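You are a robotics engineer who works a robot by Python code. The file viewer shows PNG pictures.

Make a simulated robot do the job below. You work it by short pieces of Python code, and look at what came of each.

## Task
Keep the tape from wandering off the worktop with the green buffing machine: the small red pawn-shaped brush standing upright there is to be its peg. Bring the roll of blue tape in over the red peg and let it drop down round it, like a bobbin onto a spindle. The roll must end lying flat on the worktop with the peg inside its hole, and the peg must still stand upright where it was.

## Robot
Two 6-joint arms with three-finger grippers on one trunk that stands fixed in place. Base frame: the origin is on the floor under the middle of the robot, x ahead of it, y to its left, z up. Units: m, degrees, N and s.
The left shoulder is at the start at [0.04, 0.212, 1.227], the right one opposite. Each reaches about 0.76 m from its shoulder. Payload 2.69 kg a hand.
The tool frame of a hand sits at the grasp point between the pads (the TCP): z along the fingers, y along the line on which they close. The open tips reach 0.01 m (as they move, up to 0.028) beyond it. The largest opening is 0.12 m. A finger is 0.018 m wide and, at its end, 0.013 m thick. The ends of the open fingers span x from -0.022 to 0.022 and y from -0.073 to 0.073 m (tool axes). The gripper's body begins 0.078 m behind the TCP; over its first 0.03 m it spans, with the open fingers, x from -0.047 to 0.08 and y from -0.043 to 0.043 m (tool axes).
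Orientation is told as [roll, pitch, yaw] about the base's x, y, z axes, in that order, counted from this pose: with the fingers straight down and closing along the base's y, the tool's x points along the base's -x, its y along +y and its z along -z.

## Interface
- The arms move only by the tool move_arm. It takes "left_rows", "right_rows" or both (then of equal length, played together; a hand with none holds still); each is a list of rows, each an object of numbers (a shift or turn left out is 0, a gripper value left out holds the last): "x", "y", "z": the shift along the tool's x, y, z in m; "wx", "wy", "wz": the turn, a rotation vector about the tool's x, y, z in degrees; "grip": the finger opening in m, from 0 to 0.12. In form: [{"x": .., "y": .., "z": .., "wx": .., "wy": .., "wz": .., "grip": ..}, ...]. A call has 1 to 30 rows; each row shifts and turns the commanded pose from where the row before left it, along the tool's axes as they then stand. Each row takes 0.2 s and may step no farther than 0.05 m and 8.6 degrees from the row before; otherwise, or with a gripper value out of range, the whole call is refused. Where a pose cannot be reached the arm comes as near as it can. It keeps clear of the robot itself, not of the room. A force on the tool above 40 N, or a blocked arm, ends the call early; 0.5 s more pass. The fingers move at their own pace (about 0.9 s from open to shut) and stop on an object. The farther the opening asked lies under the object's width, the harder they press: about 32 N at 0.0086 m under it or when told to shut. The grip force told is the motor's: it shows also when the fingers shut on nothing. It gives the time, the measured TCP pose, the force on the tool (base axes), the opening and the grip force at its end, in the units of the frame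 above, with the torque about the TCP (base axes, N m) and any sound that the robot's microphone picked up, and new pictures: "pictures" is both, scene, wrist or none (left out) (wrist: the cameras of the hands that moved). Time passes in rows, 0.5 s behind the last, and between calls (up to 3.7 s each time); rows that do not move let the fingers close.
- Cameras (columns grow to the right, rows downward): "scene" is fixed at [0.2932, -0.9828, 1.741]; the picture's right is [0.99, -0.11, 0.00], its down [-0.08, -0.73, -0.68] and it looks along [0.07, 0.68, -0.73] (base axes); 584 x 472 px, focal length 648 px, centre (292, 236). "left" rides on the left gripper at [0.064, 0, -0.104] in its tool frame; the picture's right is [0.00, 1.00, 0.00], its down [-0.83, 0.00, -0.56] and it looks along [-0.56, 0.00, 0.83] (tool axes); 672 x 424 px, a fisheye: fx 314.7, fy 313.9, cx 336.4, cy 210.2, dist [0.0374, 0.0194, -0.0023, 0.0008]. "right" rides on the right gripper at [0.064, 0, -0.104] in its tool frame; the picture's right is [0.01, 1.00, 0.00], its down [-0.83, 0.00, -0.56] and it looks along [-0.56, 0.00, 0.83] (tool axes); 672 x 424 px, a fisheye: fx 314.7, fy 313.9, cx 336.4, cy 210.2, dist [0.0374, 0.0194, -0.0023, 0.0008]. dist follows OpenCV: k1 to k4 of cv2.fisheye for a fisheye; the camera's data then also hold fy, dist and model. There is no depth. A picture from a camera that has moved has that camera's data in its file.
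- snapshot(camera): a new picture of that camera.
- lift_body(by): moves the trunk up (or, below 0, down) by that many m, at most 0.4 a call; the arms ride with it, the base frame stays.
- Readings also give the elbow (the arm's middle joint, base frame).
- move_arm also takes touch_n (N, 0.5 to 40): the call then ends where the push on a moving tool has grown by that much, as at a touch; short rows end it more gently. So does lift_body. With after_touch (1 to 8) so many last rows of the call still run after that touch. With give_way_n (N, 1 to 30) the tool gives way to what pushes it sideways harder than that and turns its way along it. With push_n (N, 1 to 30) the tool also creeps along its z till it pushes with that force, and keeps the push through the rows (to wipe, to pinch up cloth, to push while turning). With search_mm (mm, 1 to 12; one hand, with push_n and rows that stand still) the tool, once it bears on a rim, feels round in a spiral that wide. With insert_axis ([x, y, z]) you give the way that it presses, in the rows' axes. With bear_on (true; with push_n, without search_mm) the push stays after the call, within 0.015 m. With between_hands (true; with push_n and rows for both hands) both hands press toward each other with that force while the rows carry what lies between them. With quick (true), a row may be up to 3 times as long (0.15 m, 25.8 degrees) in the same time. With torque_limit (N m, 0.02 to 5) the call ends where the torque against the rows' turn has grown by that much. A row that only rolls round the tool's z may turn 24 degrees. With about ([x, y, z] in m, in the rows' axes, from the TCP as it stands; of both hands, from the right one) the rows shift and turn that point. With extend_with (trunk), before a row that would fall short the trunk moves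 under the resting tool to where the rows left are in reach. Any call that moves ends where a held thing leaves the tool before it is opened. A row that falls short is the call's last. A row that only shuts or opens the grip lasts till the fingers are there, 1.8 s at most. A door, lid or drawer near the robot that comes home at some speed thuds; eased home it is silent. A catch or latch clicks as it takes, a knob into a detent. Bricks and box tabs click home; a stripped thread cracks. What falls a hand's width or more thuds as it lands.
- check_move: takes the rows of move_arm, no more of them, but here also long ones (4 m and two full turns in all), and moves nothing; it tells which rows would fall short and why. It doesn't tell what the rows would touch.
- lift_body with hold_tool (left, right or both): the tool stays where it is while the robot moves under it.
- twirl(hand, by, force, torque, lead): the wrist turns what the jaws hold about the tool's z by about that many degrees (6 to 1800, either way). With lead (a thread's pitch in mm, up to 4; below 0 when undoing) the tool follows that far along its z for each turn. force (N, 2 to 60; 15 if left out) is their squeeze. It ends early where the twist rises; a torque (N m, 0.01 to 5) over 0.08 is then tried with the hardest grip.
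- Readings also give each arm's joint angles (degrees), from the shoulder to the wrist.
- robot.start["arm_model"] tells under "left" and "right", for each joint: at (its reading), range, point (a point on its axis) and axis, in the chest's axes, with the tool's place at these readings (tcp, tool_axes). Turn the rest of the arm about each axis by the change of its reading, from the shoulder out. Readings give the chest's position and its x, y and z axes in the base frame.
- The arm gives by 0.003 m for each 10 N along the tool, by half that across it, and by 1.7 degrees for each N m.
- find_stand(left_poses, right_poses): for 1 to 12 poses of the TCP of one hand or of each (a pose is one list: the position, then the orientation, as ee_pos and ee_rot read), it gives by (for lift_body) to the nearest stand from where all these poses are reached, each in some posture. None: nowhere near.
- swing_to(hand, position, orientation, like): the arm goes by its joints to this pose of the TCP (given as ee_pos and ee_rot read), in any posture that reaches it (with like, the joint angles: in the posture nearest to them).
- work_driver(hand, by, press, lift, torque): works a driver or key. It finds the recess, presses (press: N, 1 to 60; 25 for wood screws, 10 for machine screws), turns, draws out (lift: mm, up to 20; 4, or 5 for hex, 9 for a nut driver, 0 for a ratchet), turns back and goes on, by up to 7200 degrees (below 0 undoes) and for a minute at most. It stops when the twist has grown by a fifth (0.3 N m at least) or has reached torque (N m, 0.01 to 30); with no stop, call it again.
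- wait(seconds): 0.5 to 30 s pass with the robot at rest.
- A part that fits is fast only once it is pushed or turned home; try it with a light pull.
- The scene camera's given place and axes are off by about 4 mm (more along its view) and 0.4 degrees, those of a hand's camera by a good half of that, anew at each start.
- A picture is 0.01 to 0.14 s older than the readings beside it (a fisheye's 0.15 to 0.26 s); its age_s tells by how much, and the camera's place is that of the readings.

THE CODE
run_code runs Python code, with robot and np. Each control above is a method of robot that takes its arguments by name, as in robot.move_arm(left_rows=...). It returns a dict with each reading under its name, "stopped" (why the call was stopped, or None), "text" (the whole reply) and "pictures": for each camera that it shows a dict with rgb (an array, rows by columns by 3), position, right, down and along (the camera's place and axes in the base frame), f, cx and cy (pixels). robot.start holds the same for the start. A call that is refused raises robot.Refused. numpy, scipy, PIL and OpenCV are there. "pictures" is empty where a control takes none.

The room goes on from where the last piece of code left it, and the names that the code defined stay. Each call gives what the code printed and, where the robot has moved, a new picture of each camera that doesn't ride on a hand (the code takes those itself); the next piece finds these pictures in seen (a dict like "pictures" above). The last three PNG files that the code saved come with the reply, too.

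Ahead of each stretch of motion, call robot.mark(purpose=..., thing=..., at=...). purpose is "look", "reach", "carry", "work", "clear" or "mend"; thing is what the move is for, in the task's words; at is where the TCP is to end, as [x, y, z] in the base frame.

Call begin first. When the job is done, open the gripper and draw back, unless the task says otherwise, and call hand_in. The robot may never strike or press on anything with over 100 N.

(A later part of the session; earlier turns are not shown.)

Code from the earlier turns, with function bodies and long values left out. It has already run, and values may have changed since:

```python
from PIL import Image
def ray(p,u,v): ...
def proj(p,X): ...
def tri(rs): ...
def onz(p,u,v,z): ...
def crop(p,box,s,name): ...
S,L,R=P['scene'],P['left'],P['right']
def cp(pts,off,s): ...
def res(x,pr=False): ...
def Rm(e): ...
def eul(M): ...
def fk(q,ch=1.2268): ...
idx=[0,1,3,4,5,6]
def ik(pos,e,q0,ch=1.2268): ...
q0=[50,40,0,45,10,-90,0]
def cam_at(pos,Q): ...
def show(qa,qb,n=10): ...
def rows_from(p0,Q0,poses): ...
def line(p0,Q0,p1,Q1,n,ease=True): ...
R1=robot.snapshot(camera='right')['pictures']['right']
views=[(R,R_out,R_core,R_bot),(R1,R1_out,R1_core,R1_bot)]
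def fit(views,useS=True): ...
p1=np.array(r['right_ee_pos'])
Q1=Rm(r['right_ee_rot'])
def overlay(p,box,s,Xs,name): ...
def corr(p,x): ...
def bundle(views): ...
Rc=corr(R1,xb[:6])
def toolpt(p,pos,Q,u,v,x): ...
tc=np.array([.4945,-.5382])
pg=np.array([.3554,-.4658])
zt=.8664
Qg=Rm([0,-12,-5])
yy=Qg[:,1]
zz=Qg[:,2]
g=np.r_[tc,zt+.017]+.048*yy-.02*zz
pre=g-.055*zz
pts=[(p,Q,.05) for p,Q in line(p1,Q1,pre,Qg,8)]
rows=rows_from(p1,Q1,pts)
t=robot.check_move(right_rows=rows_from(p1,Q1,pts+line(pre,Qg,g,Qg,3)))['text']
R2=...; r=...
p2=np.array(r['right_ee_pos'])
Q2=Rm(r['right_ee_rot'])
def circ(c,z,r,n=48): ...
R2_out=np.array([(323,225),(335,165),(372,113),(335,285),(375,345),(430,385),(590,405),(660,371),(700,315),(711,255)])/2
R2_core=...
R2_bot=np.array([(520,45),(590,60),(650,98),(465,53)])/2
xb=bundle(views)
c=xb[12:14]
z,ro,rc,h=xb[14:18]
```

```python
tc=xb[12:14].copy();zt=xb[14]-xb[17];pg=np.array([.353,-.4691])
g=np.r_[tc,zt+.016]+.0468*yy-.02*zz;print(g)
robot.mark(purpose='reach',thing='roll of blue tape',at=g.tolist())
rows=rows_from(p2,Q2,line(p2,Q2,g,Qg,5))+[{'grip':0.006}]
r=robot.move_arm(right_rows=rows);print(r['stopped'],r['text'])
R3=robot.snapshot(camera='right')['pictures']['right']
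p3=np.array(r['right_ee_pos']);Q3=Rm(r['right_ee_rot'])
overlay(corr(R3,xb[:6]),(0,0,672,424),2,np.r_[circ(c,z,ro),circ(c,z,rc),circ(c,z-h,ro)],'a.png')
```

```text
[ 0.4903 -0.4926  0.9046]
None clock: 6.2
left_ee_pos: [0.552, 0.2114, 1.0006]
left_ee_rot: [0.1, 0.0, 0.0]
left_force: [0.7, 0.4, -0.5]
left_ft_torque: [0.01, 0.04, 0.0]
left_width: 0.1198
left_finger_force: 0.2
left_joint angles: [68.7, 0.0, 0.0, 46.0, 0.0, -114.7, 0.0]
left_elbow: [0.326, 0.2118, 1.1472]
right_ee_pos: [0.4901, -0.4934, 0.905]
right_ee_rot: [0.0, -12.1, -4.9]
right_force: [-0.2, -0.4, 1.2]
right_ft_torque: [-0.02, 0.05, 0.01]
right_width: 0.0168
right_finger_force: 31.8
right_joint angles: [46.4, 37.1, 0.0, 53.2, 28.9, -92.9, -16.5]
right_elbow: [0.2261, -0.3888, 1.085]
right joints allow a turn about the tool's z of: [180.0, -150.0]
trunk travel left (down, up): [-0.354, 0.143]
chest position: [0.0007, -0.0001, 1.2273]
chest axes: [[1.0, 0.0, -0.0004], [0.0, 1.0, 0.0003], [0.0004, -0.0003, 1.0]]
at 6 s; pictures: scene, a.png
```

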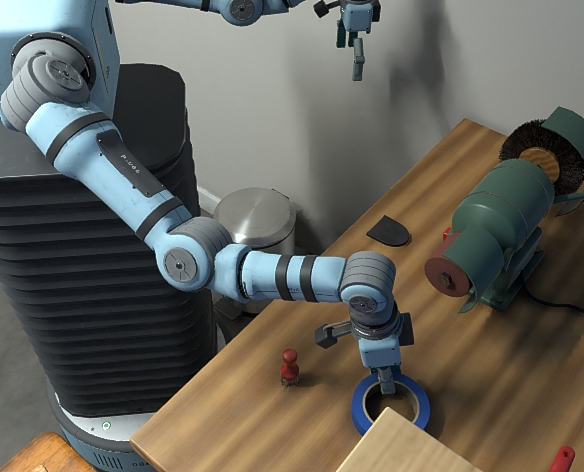

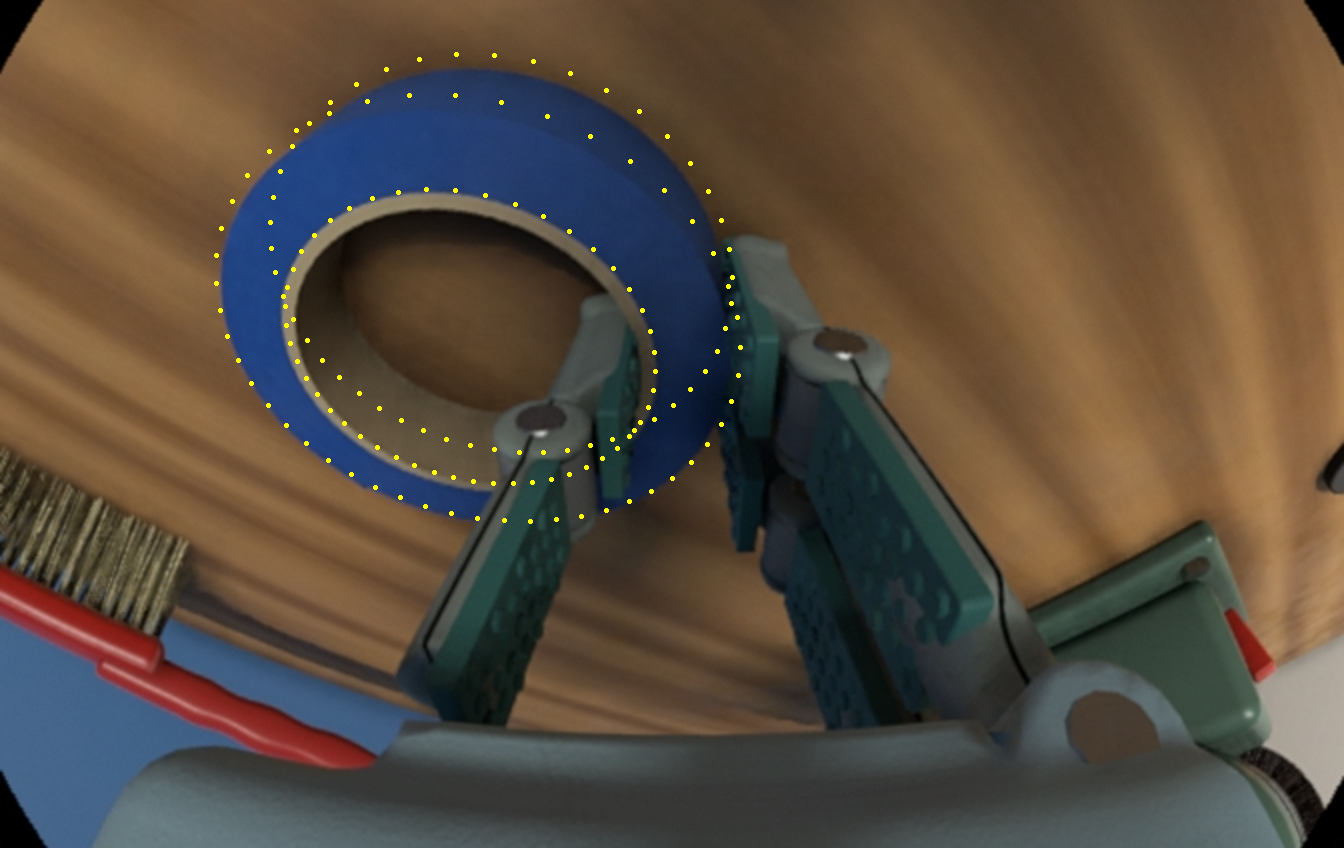

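```python
off=np.r_[tc+[.003,0],zt]-p3
place=np.r_[pg,zt]+.009*yy-off;hov=place+[0,0,.098];print(off,place,hov)
B=[p3,p3+[0,0,.10],p3+.15*(place-p3)+[0,0,.112],hov]
n=11;pts=[]
for i in range(1,n+1):
    s=i/n;s=.4*s+.6*(3*s*s-2*s**3)
    p=(1-s)**3*B[0]+3*s*(1-s)**2*B[1]+3*s*s*(1-s)*B[2]+s**3*B[3];pts.append((p,Qg))
    print(p,'gap side %.3f above %.3f'%(np.linalg.norm((p+off)[:2]-pg)-.0564-.015,(p+off)[2]-zt-.076))
rows=rows_from(p3,Q3,pts)
t=robot.check_move(right_rows=rows_from(p3,Q3,pts+line(hov,Qg,place,Qg,5)))['text'];print(t)
if t.startswith('every'):
    robot.mark(purpose='carry',thing='roll of blue tape',at=place.tolist())
    r=robot.move_arm(right_rows=rows);print(r['stopped'],r['text'])
    R4=robot.snapshot(camera='right')['pictures']['right'];crop(R4,(0,0,672,424),2,'a.png')
```

```text
[ 0.0033 -0.0462 -0.0359] [ 0.3505 -0.4139  0.905 ] [ 0.3505 -0.4139  1.003 ]
[ 0.4899 -0.4933  0.9194] gap side 0.086 above -0.062
[ 0.489  -0.4928  0.9385] gap side 0.084 above -0.042
[ 0.4863 -0.4912  0.9586] gap side 0.081 above -0.022
[ 0.4808 -0.4881  0.9769] gap side 0.075 above -0.004
[ 0.4713 -0.4827  0.9913] gap side 0.064 above 0.010
[ 0.4571 -0.4746  1.001 ] gap side 0.048 above 0.020
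[ 0.438  -0.4637  1.0063] gap side 0.026 above 0.025
[ 0.4151 -0.4507  1.0078] gap side -0.000 above 0.027
[ 0.3906 -0.4367  1.0069] gap side -0.028 above 0.026
[ 0.3677 -0.4237  1.0049] gap side -0.053 above 0.024
[ 0.3505 -0.4139  1.003 ] gap side -0.062 above 0.022
every row is in reach
None clock: 8.8
left_ee_pos: [0.5513, 0.2117, 1.001]
left_ee_rot: [0.1, 0.0, 0.0]
left_force: [0.5, 0.7, 0.5]
left_ft_torque: [0.03, -0.03, 0.05]
left_width: 0.1198
left_finger_force: 0.0
left_joint angles: [68.7, 0.0, 0.0, 45.9, 0.0, -114.7, 0.0]
left_elbow: [0.326, 0.2118, 1.1472]
right_ee_pos: [0.3502, -0.4145, 1.0044]
right_ee_rot: [0.0, -12.3, -5.1]
right_force: [-0.1, 0.0, -0.2]
right_ft_torque: [0.07, 0.02, -0.01]
right_width: 0.0168
right_finger_force: 31.9
right_joint angles: [15.1, 68.9, 0.0, 116.7, 71.2, -102.3, 30.1]
right_elbow: [0.0933, -0.4865, 1.1316]
right joints allow a turn about the tool's z of: [140.0, -200.0]
trunk travel left (down, up): [-0.354, 0.143]
chest position: [-0.0001, 0.0001, 1.2273]
chest axes: [[1.0, 0.0, 0.0003], [0.0, 1.0, 0.0001], [-0.0003, -0.0001, 1.0]]
at 9 s; pictures: scene, a.png
```

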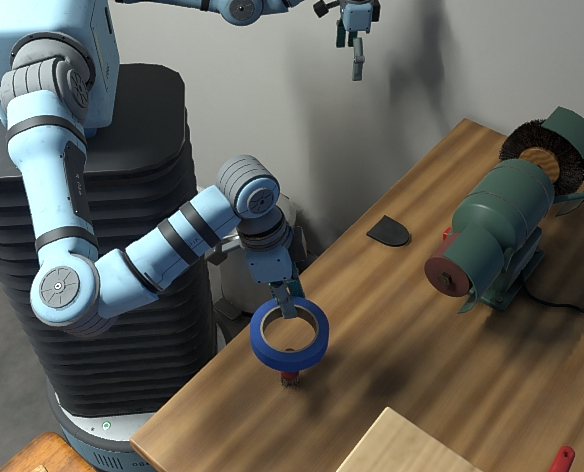

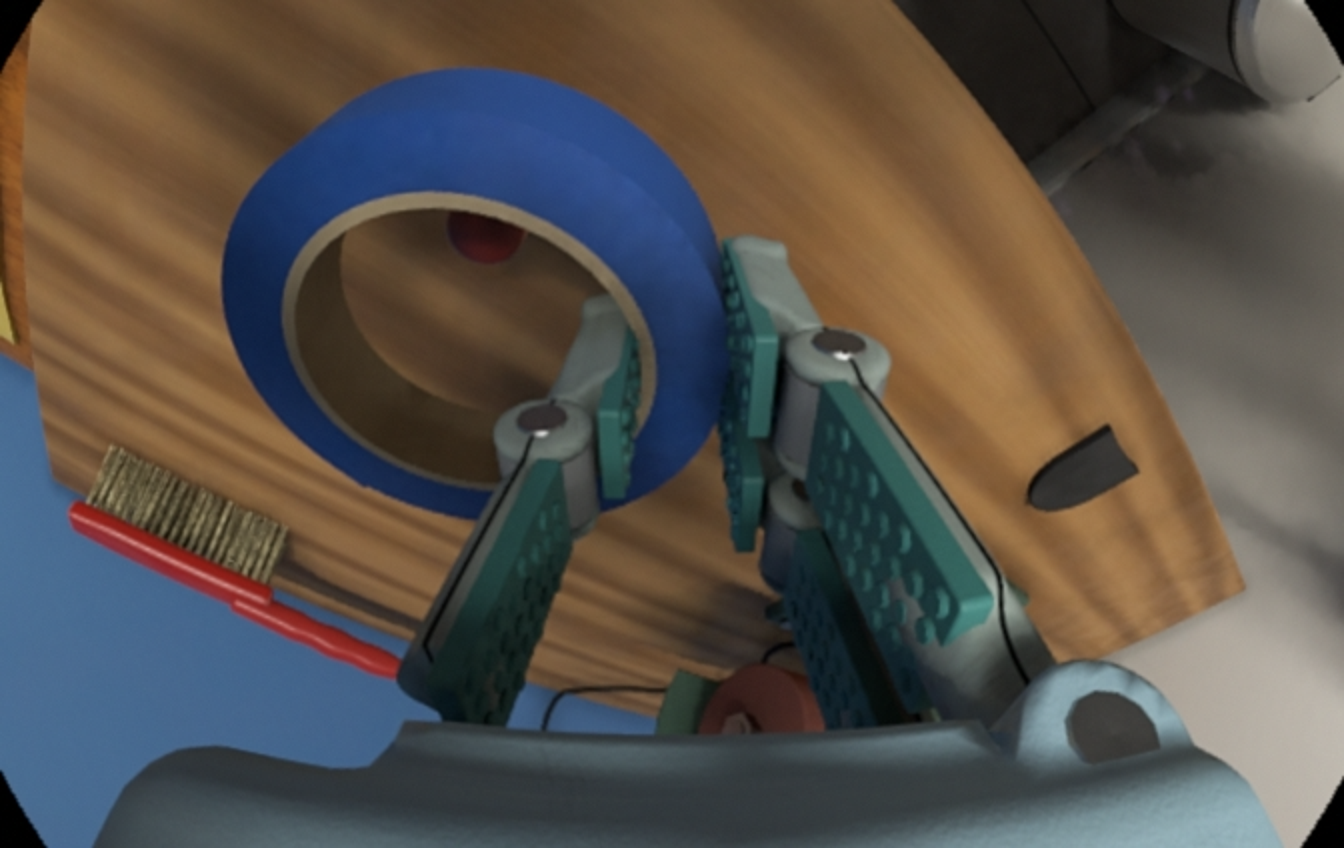

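```python
p4=np.array(r['right_ee_pos']);Q4=Rm(r['right_ee_rot']);R4c=corr(R4,xb[:6])
print(tri([ray(R4c,486/2,225/2),ray(corr(R1,xb[:6]),507.5,95.5)]),tri([ray(R4c,486/2,225/2),ray(corr(R1,xb[:6]),507.5,95.5),ray(corr(S,xb[6:12]),260+179/6,330+158/6)]))
tcn=p4+Q4@Q3.T@off;print(tcn)
overlay(R4c,(100,20,400,270),4,np.r_[circ(pg,.9344,.012,16),circ(pg,tcn[2],.015,16),circ(tcn,tcn[2],.0382)],'a.png')
```

```text
(array([ 0.3512, -0.469 ,  0.9333]), [0.0021971516656087604, 0.0021971516656086945]) (array([ 0.352 , -0.4688,  0.9327]), [0.002776065257819931, 0.0016664735788273991, 0.0011404085798555005])
[ 0.3535 -0.4608  0.9685]
at 9 s; pictures: a.png
```

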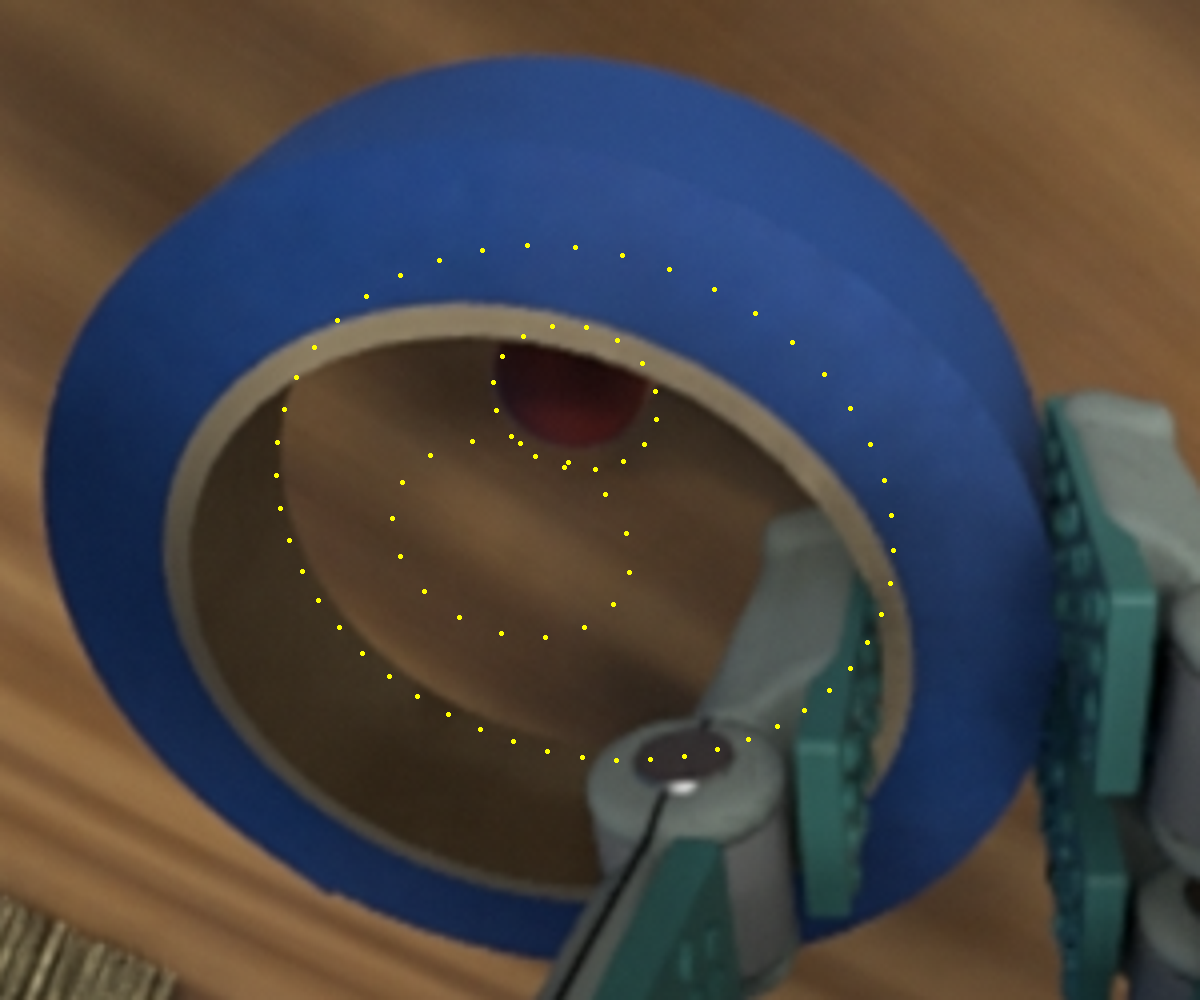

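```python
place2=place+[-.002,0.0003,0.0003]
robot.mark(purpose='carry',thing='roll of blue tape',at=place2.tolist())
n=8;pts=[]
for i in range(1,n+1):
    s=i/n;s=.15*s+.85*(3*s*s-2*s**3);pts.append((p4+(place2-p4)*s,Qg))
r=robot.move_arm(right_rows=rows_from(p4,Q4,pts));print(r['stopped'],r['text'])
R5=robot.snapshot(camera='right')['pictures']['right'];crop(R5,(0,0,672,424),2,'a.png')
```

```text
None clock: 10.8
left_ee_pos: [0.5517, 0.2115, 1.0007]
left_ee_rot: [0.1, 0.0, 0.0]
left_force: [0.8, 0.1, 0.4]
left_ft_torque: [0.0, 0.01, -0.04]
left_width: 0.1198
left_finger_force: 0.1
left_joint angles: [68.7, 0.0, 0.0, 46.0, 0.0, -114.7, 0.0]
left_elbow: [0.326, 0.2118, 1.1472]
right_ee_pos: [0.3484, -0.412, 0.9056]
right_ee_rot: [0.1, -11.6, -5.0]
right_force: [0.6, -0.2, -0.6]
right_ft_torque: [0.04, 0.0, 0.04]
right_width: 0.0164
right_finger_force: 32.0
right_joint angles: [2.3, 59.4, 0.0, 112.4, 57.4, -92.7, 24.1]
right_elbow: [0.0731, -0.4616, 1.0791]
right joints allow a turn about the tool's z of: [140.0, -190.0]
trunk travel left (down, up): [-0.354, 0.143]
chest position: [0.0004, -0.0, 1.2273]
chest axes: [[1.0, 0.0, -0.0001], [0.0, 1.0, 0.0002], [0.0001, -0.0002, 1.0]]
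at 11 s; pictures: scene, a.png
```

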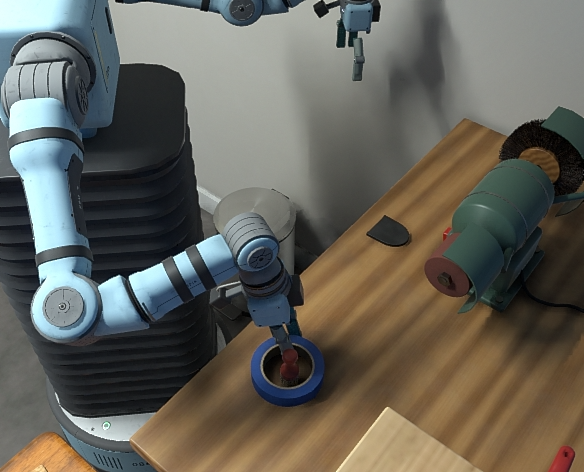

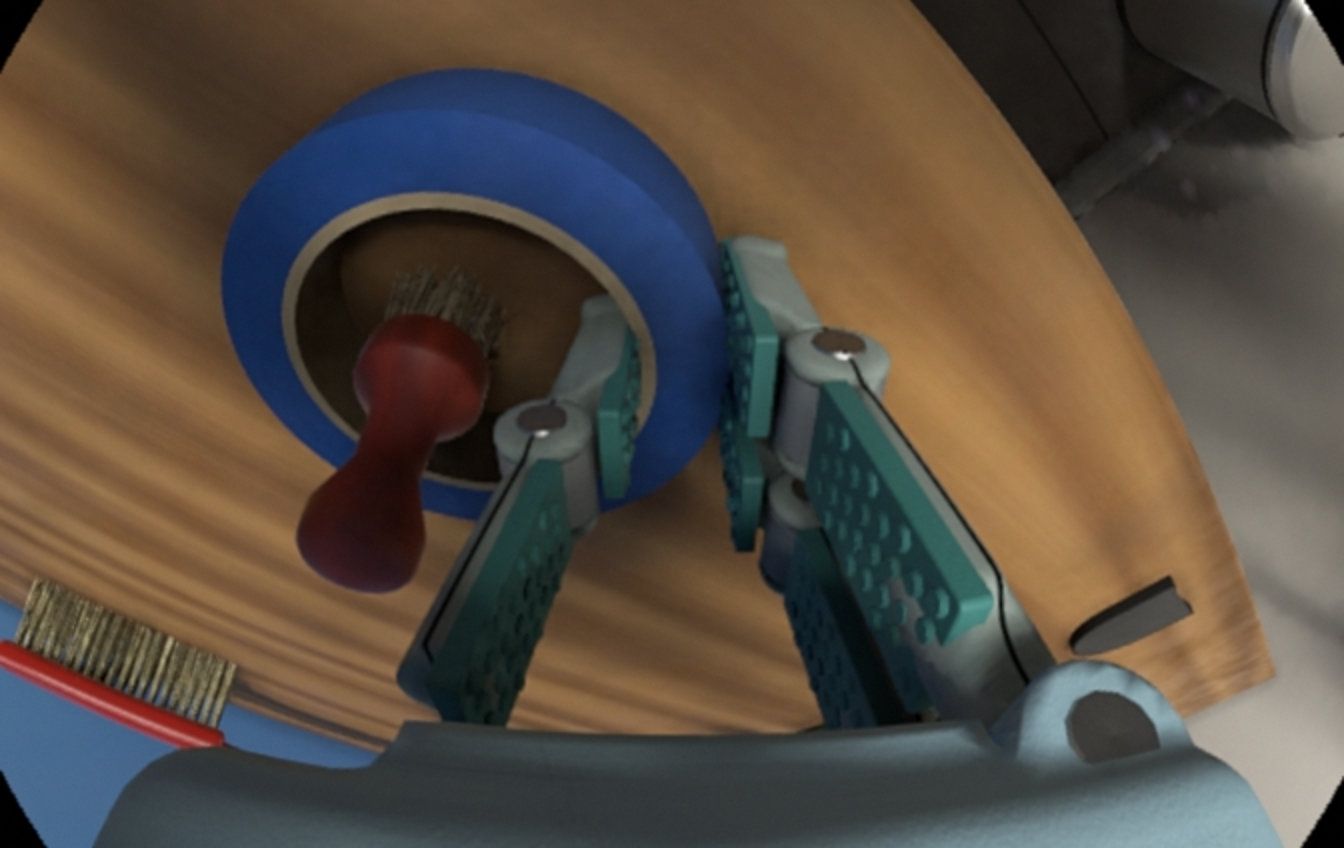

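```python
p5=np.array(r['right_ee_pos']);Q5=Rm(r['right_ee_rot'])
up=p5+[0,0,.135]
rows=[{'grip':.028}]+rows_from(p5,Q5,line(p5,Q5,up,Q5,7))
t=robot.check_move(right_rows=rows)['text'];print(t)
if t.startswith('every'):
    robot.mark(purpose='clear',thing='roll of blue tape',at=up.tolist())
    r=robot.move_arm(right_rows=rows);print(r['stopped'],r['text'])
    R6=robot.snapshot(camera='right')['pictures']['right'];crop(R6,(0,0,672,424),2,'a.png')
    S6=robot.snapshot(camera='scene')['pictures']['scene']
    im=Image.fromarray(np.hstack([S['rgb'][300:420,235:345],S6['rgb'][300:420,235:345]]));im.resize((im.width*6,im.height*6),Image.BICUBIC).save('b.png')
```

```text
every row is in reach
None clock: 13.1
left_ee_pos: [0.5518, 0.2115, 1.0006]
left_ee_rot: [0.1, 0.0, 0.0]
left_force: [0.7, 0.3, 0.3]
left_ft_torque: [-0.03, 0.01, -0.04]
left_width: 0.1198
left_finger_force: 0.0
left_joint angles: [68.7, 0.0, 0.0, 46.0, 0.0, -114.7, 0.0]
left_elbow: [0.322, 0.2138, 1.1471]
right_ee_pos: [0.3495, -0.4132, 1.0401]
right_ee_rot: [0.1, -11.6, -5.0]
right_force: [-0.6, 0.9, -0.3]
right_ft_torque: [0.01, -0.02, 0.02]
right_width: 0.0277
right_finger_force: 0.0
right_joint angles: [23.4, 68.1, 0.0, 116.3, 74.5, -110.5, 30.7]
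right_elbow: [0.1079, -0.4829, 1.1378]
right joints allow a turn about the tool's z of: [140.0, -200.0]
trunk travel left (down, up): [-0.354, 0.143]
chest position: [0.0005, 0.0001, 1.2273]
chest axes: [[1.0, 0.0, -0.0002], [0.0, 1.0, 0.0001], [0.0002, -0.0001, 1.0]]
at 13 s; pictures: scene, a.png, b.png
```

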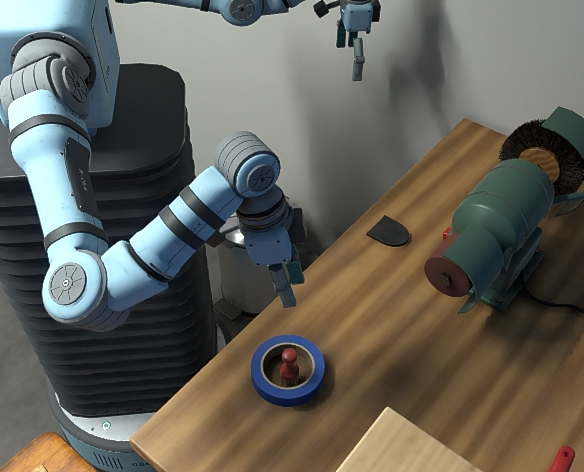

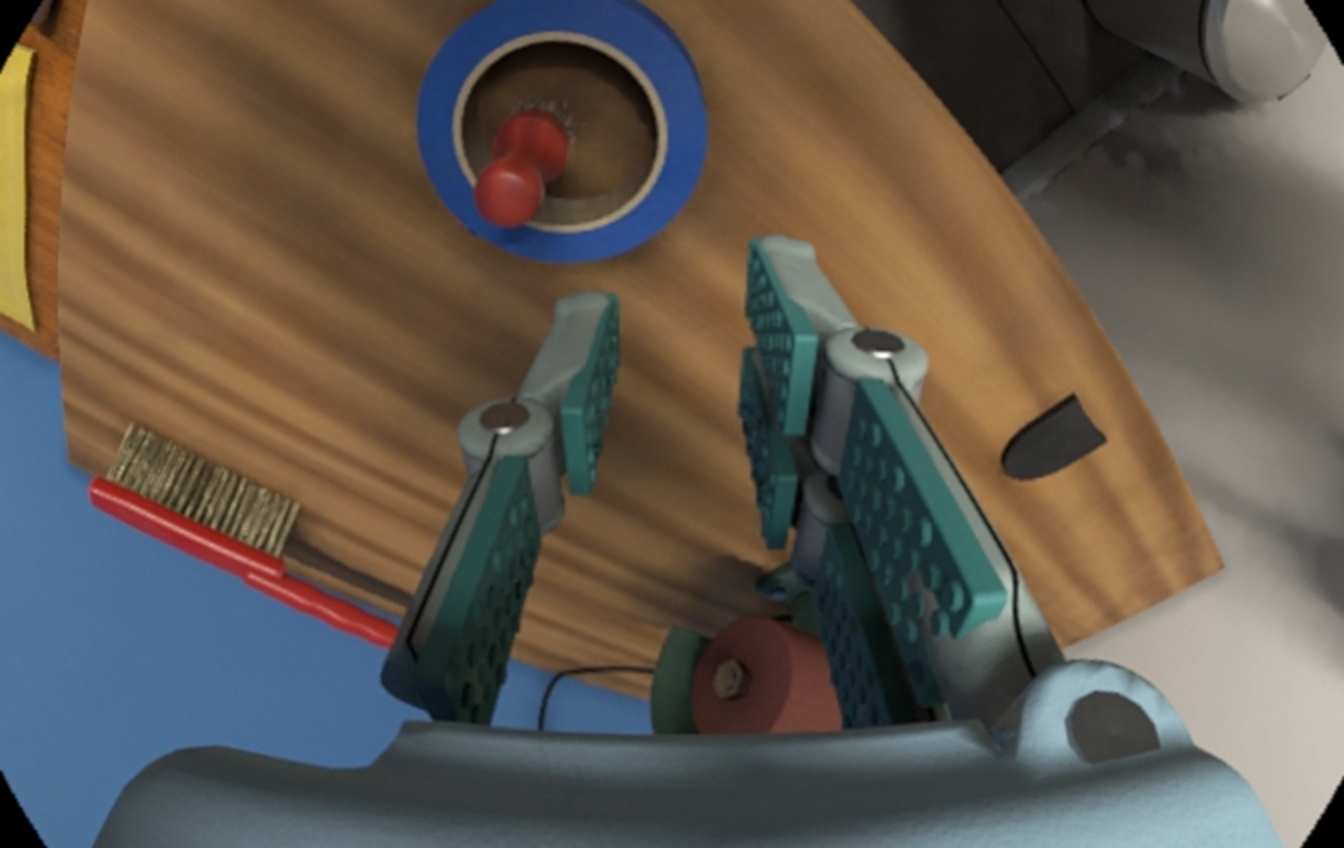

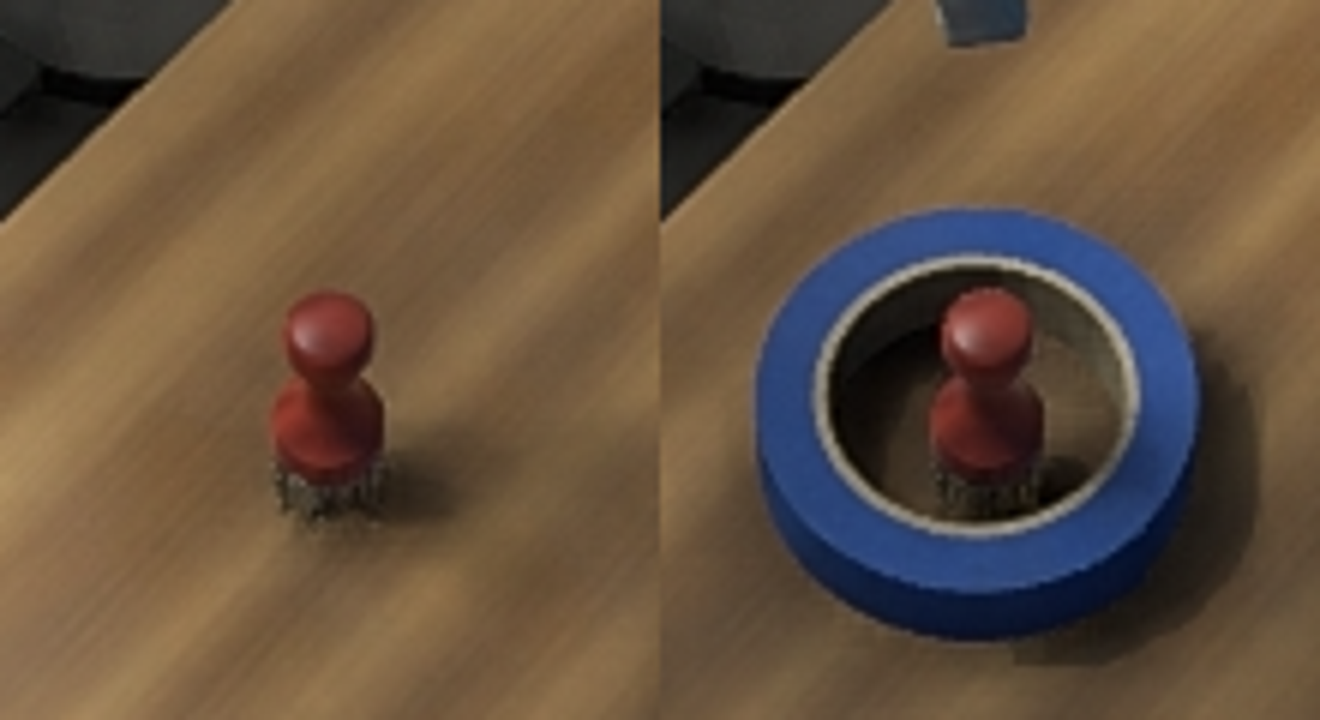

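Request:
hand_in()

```text
Handed in.
```

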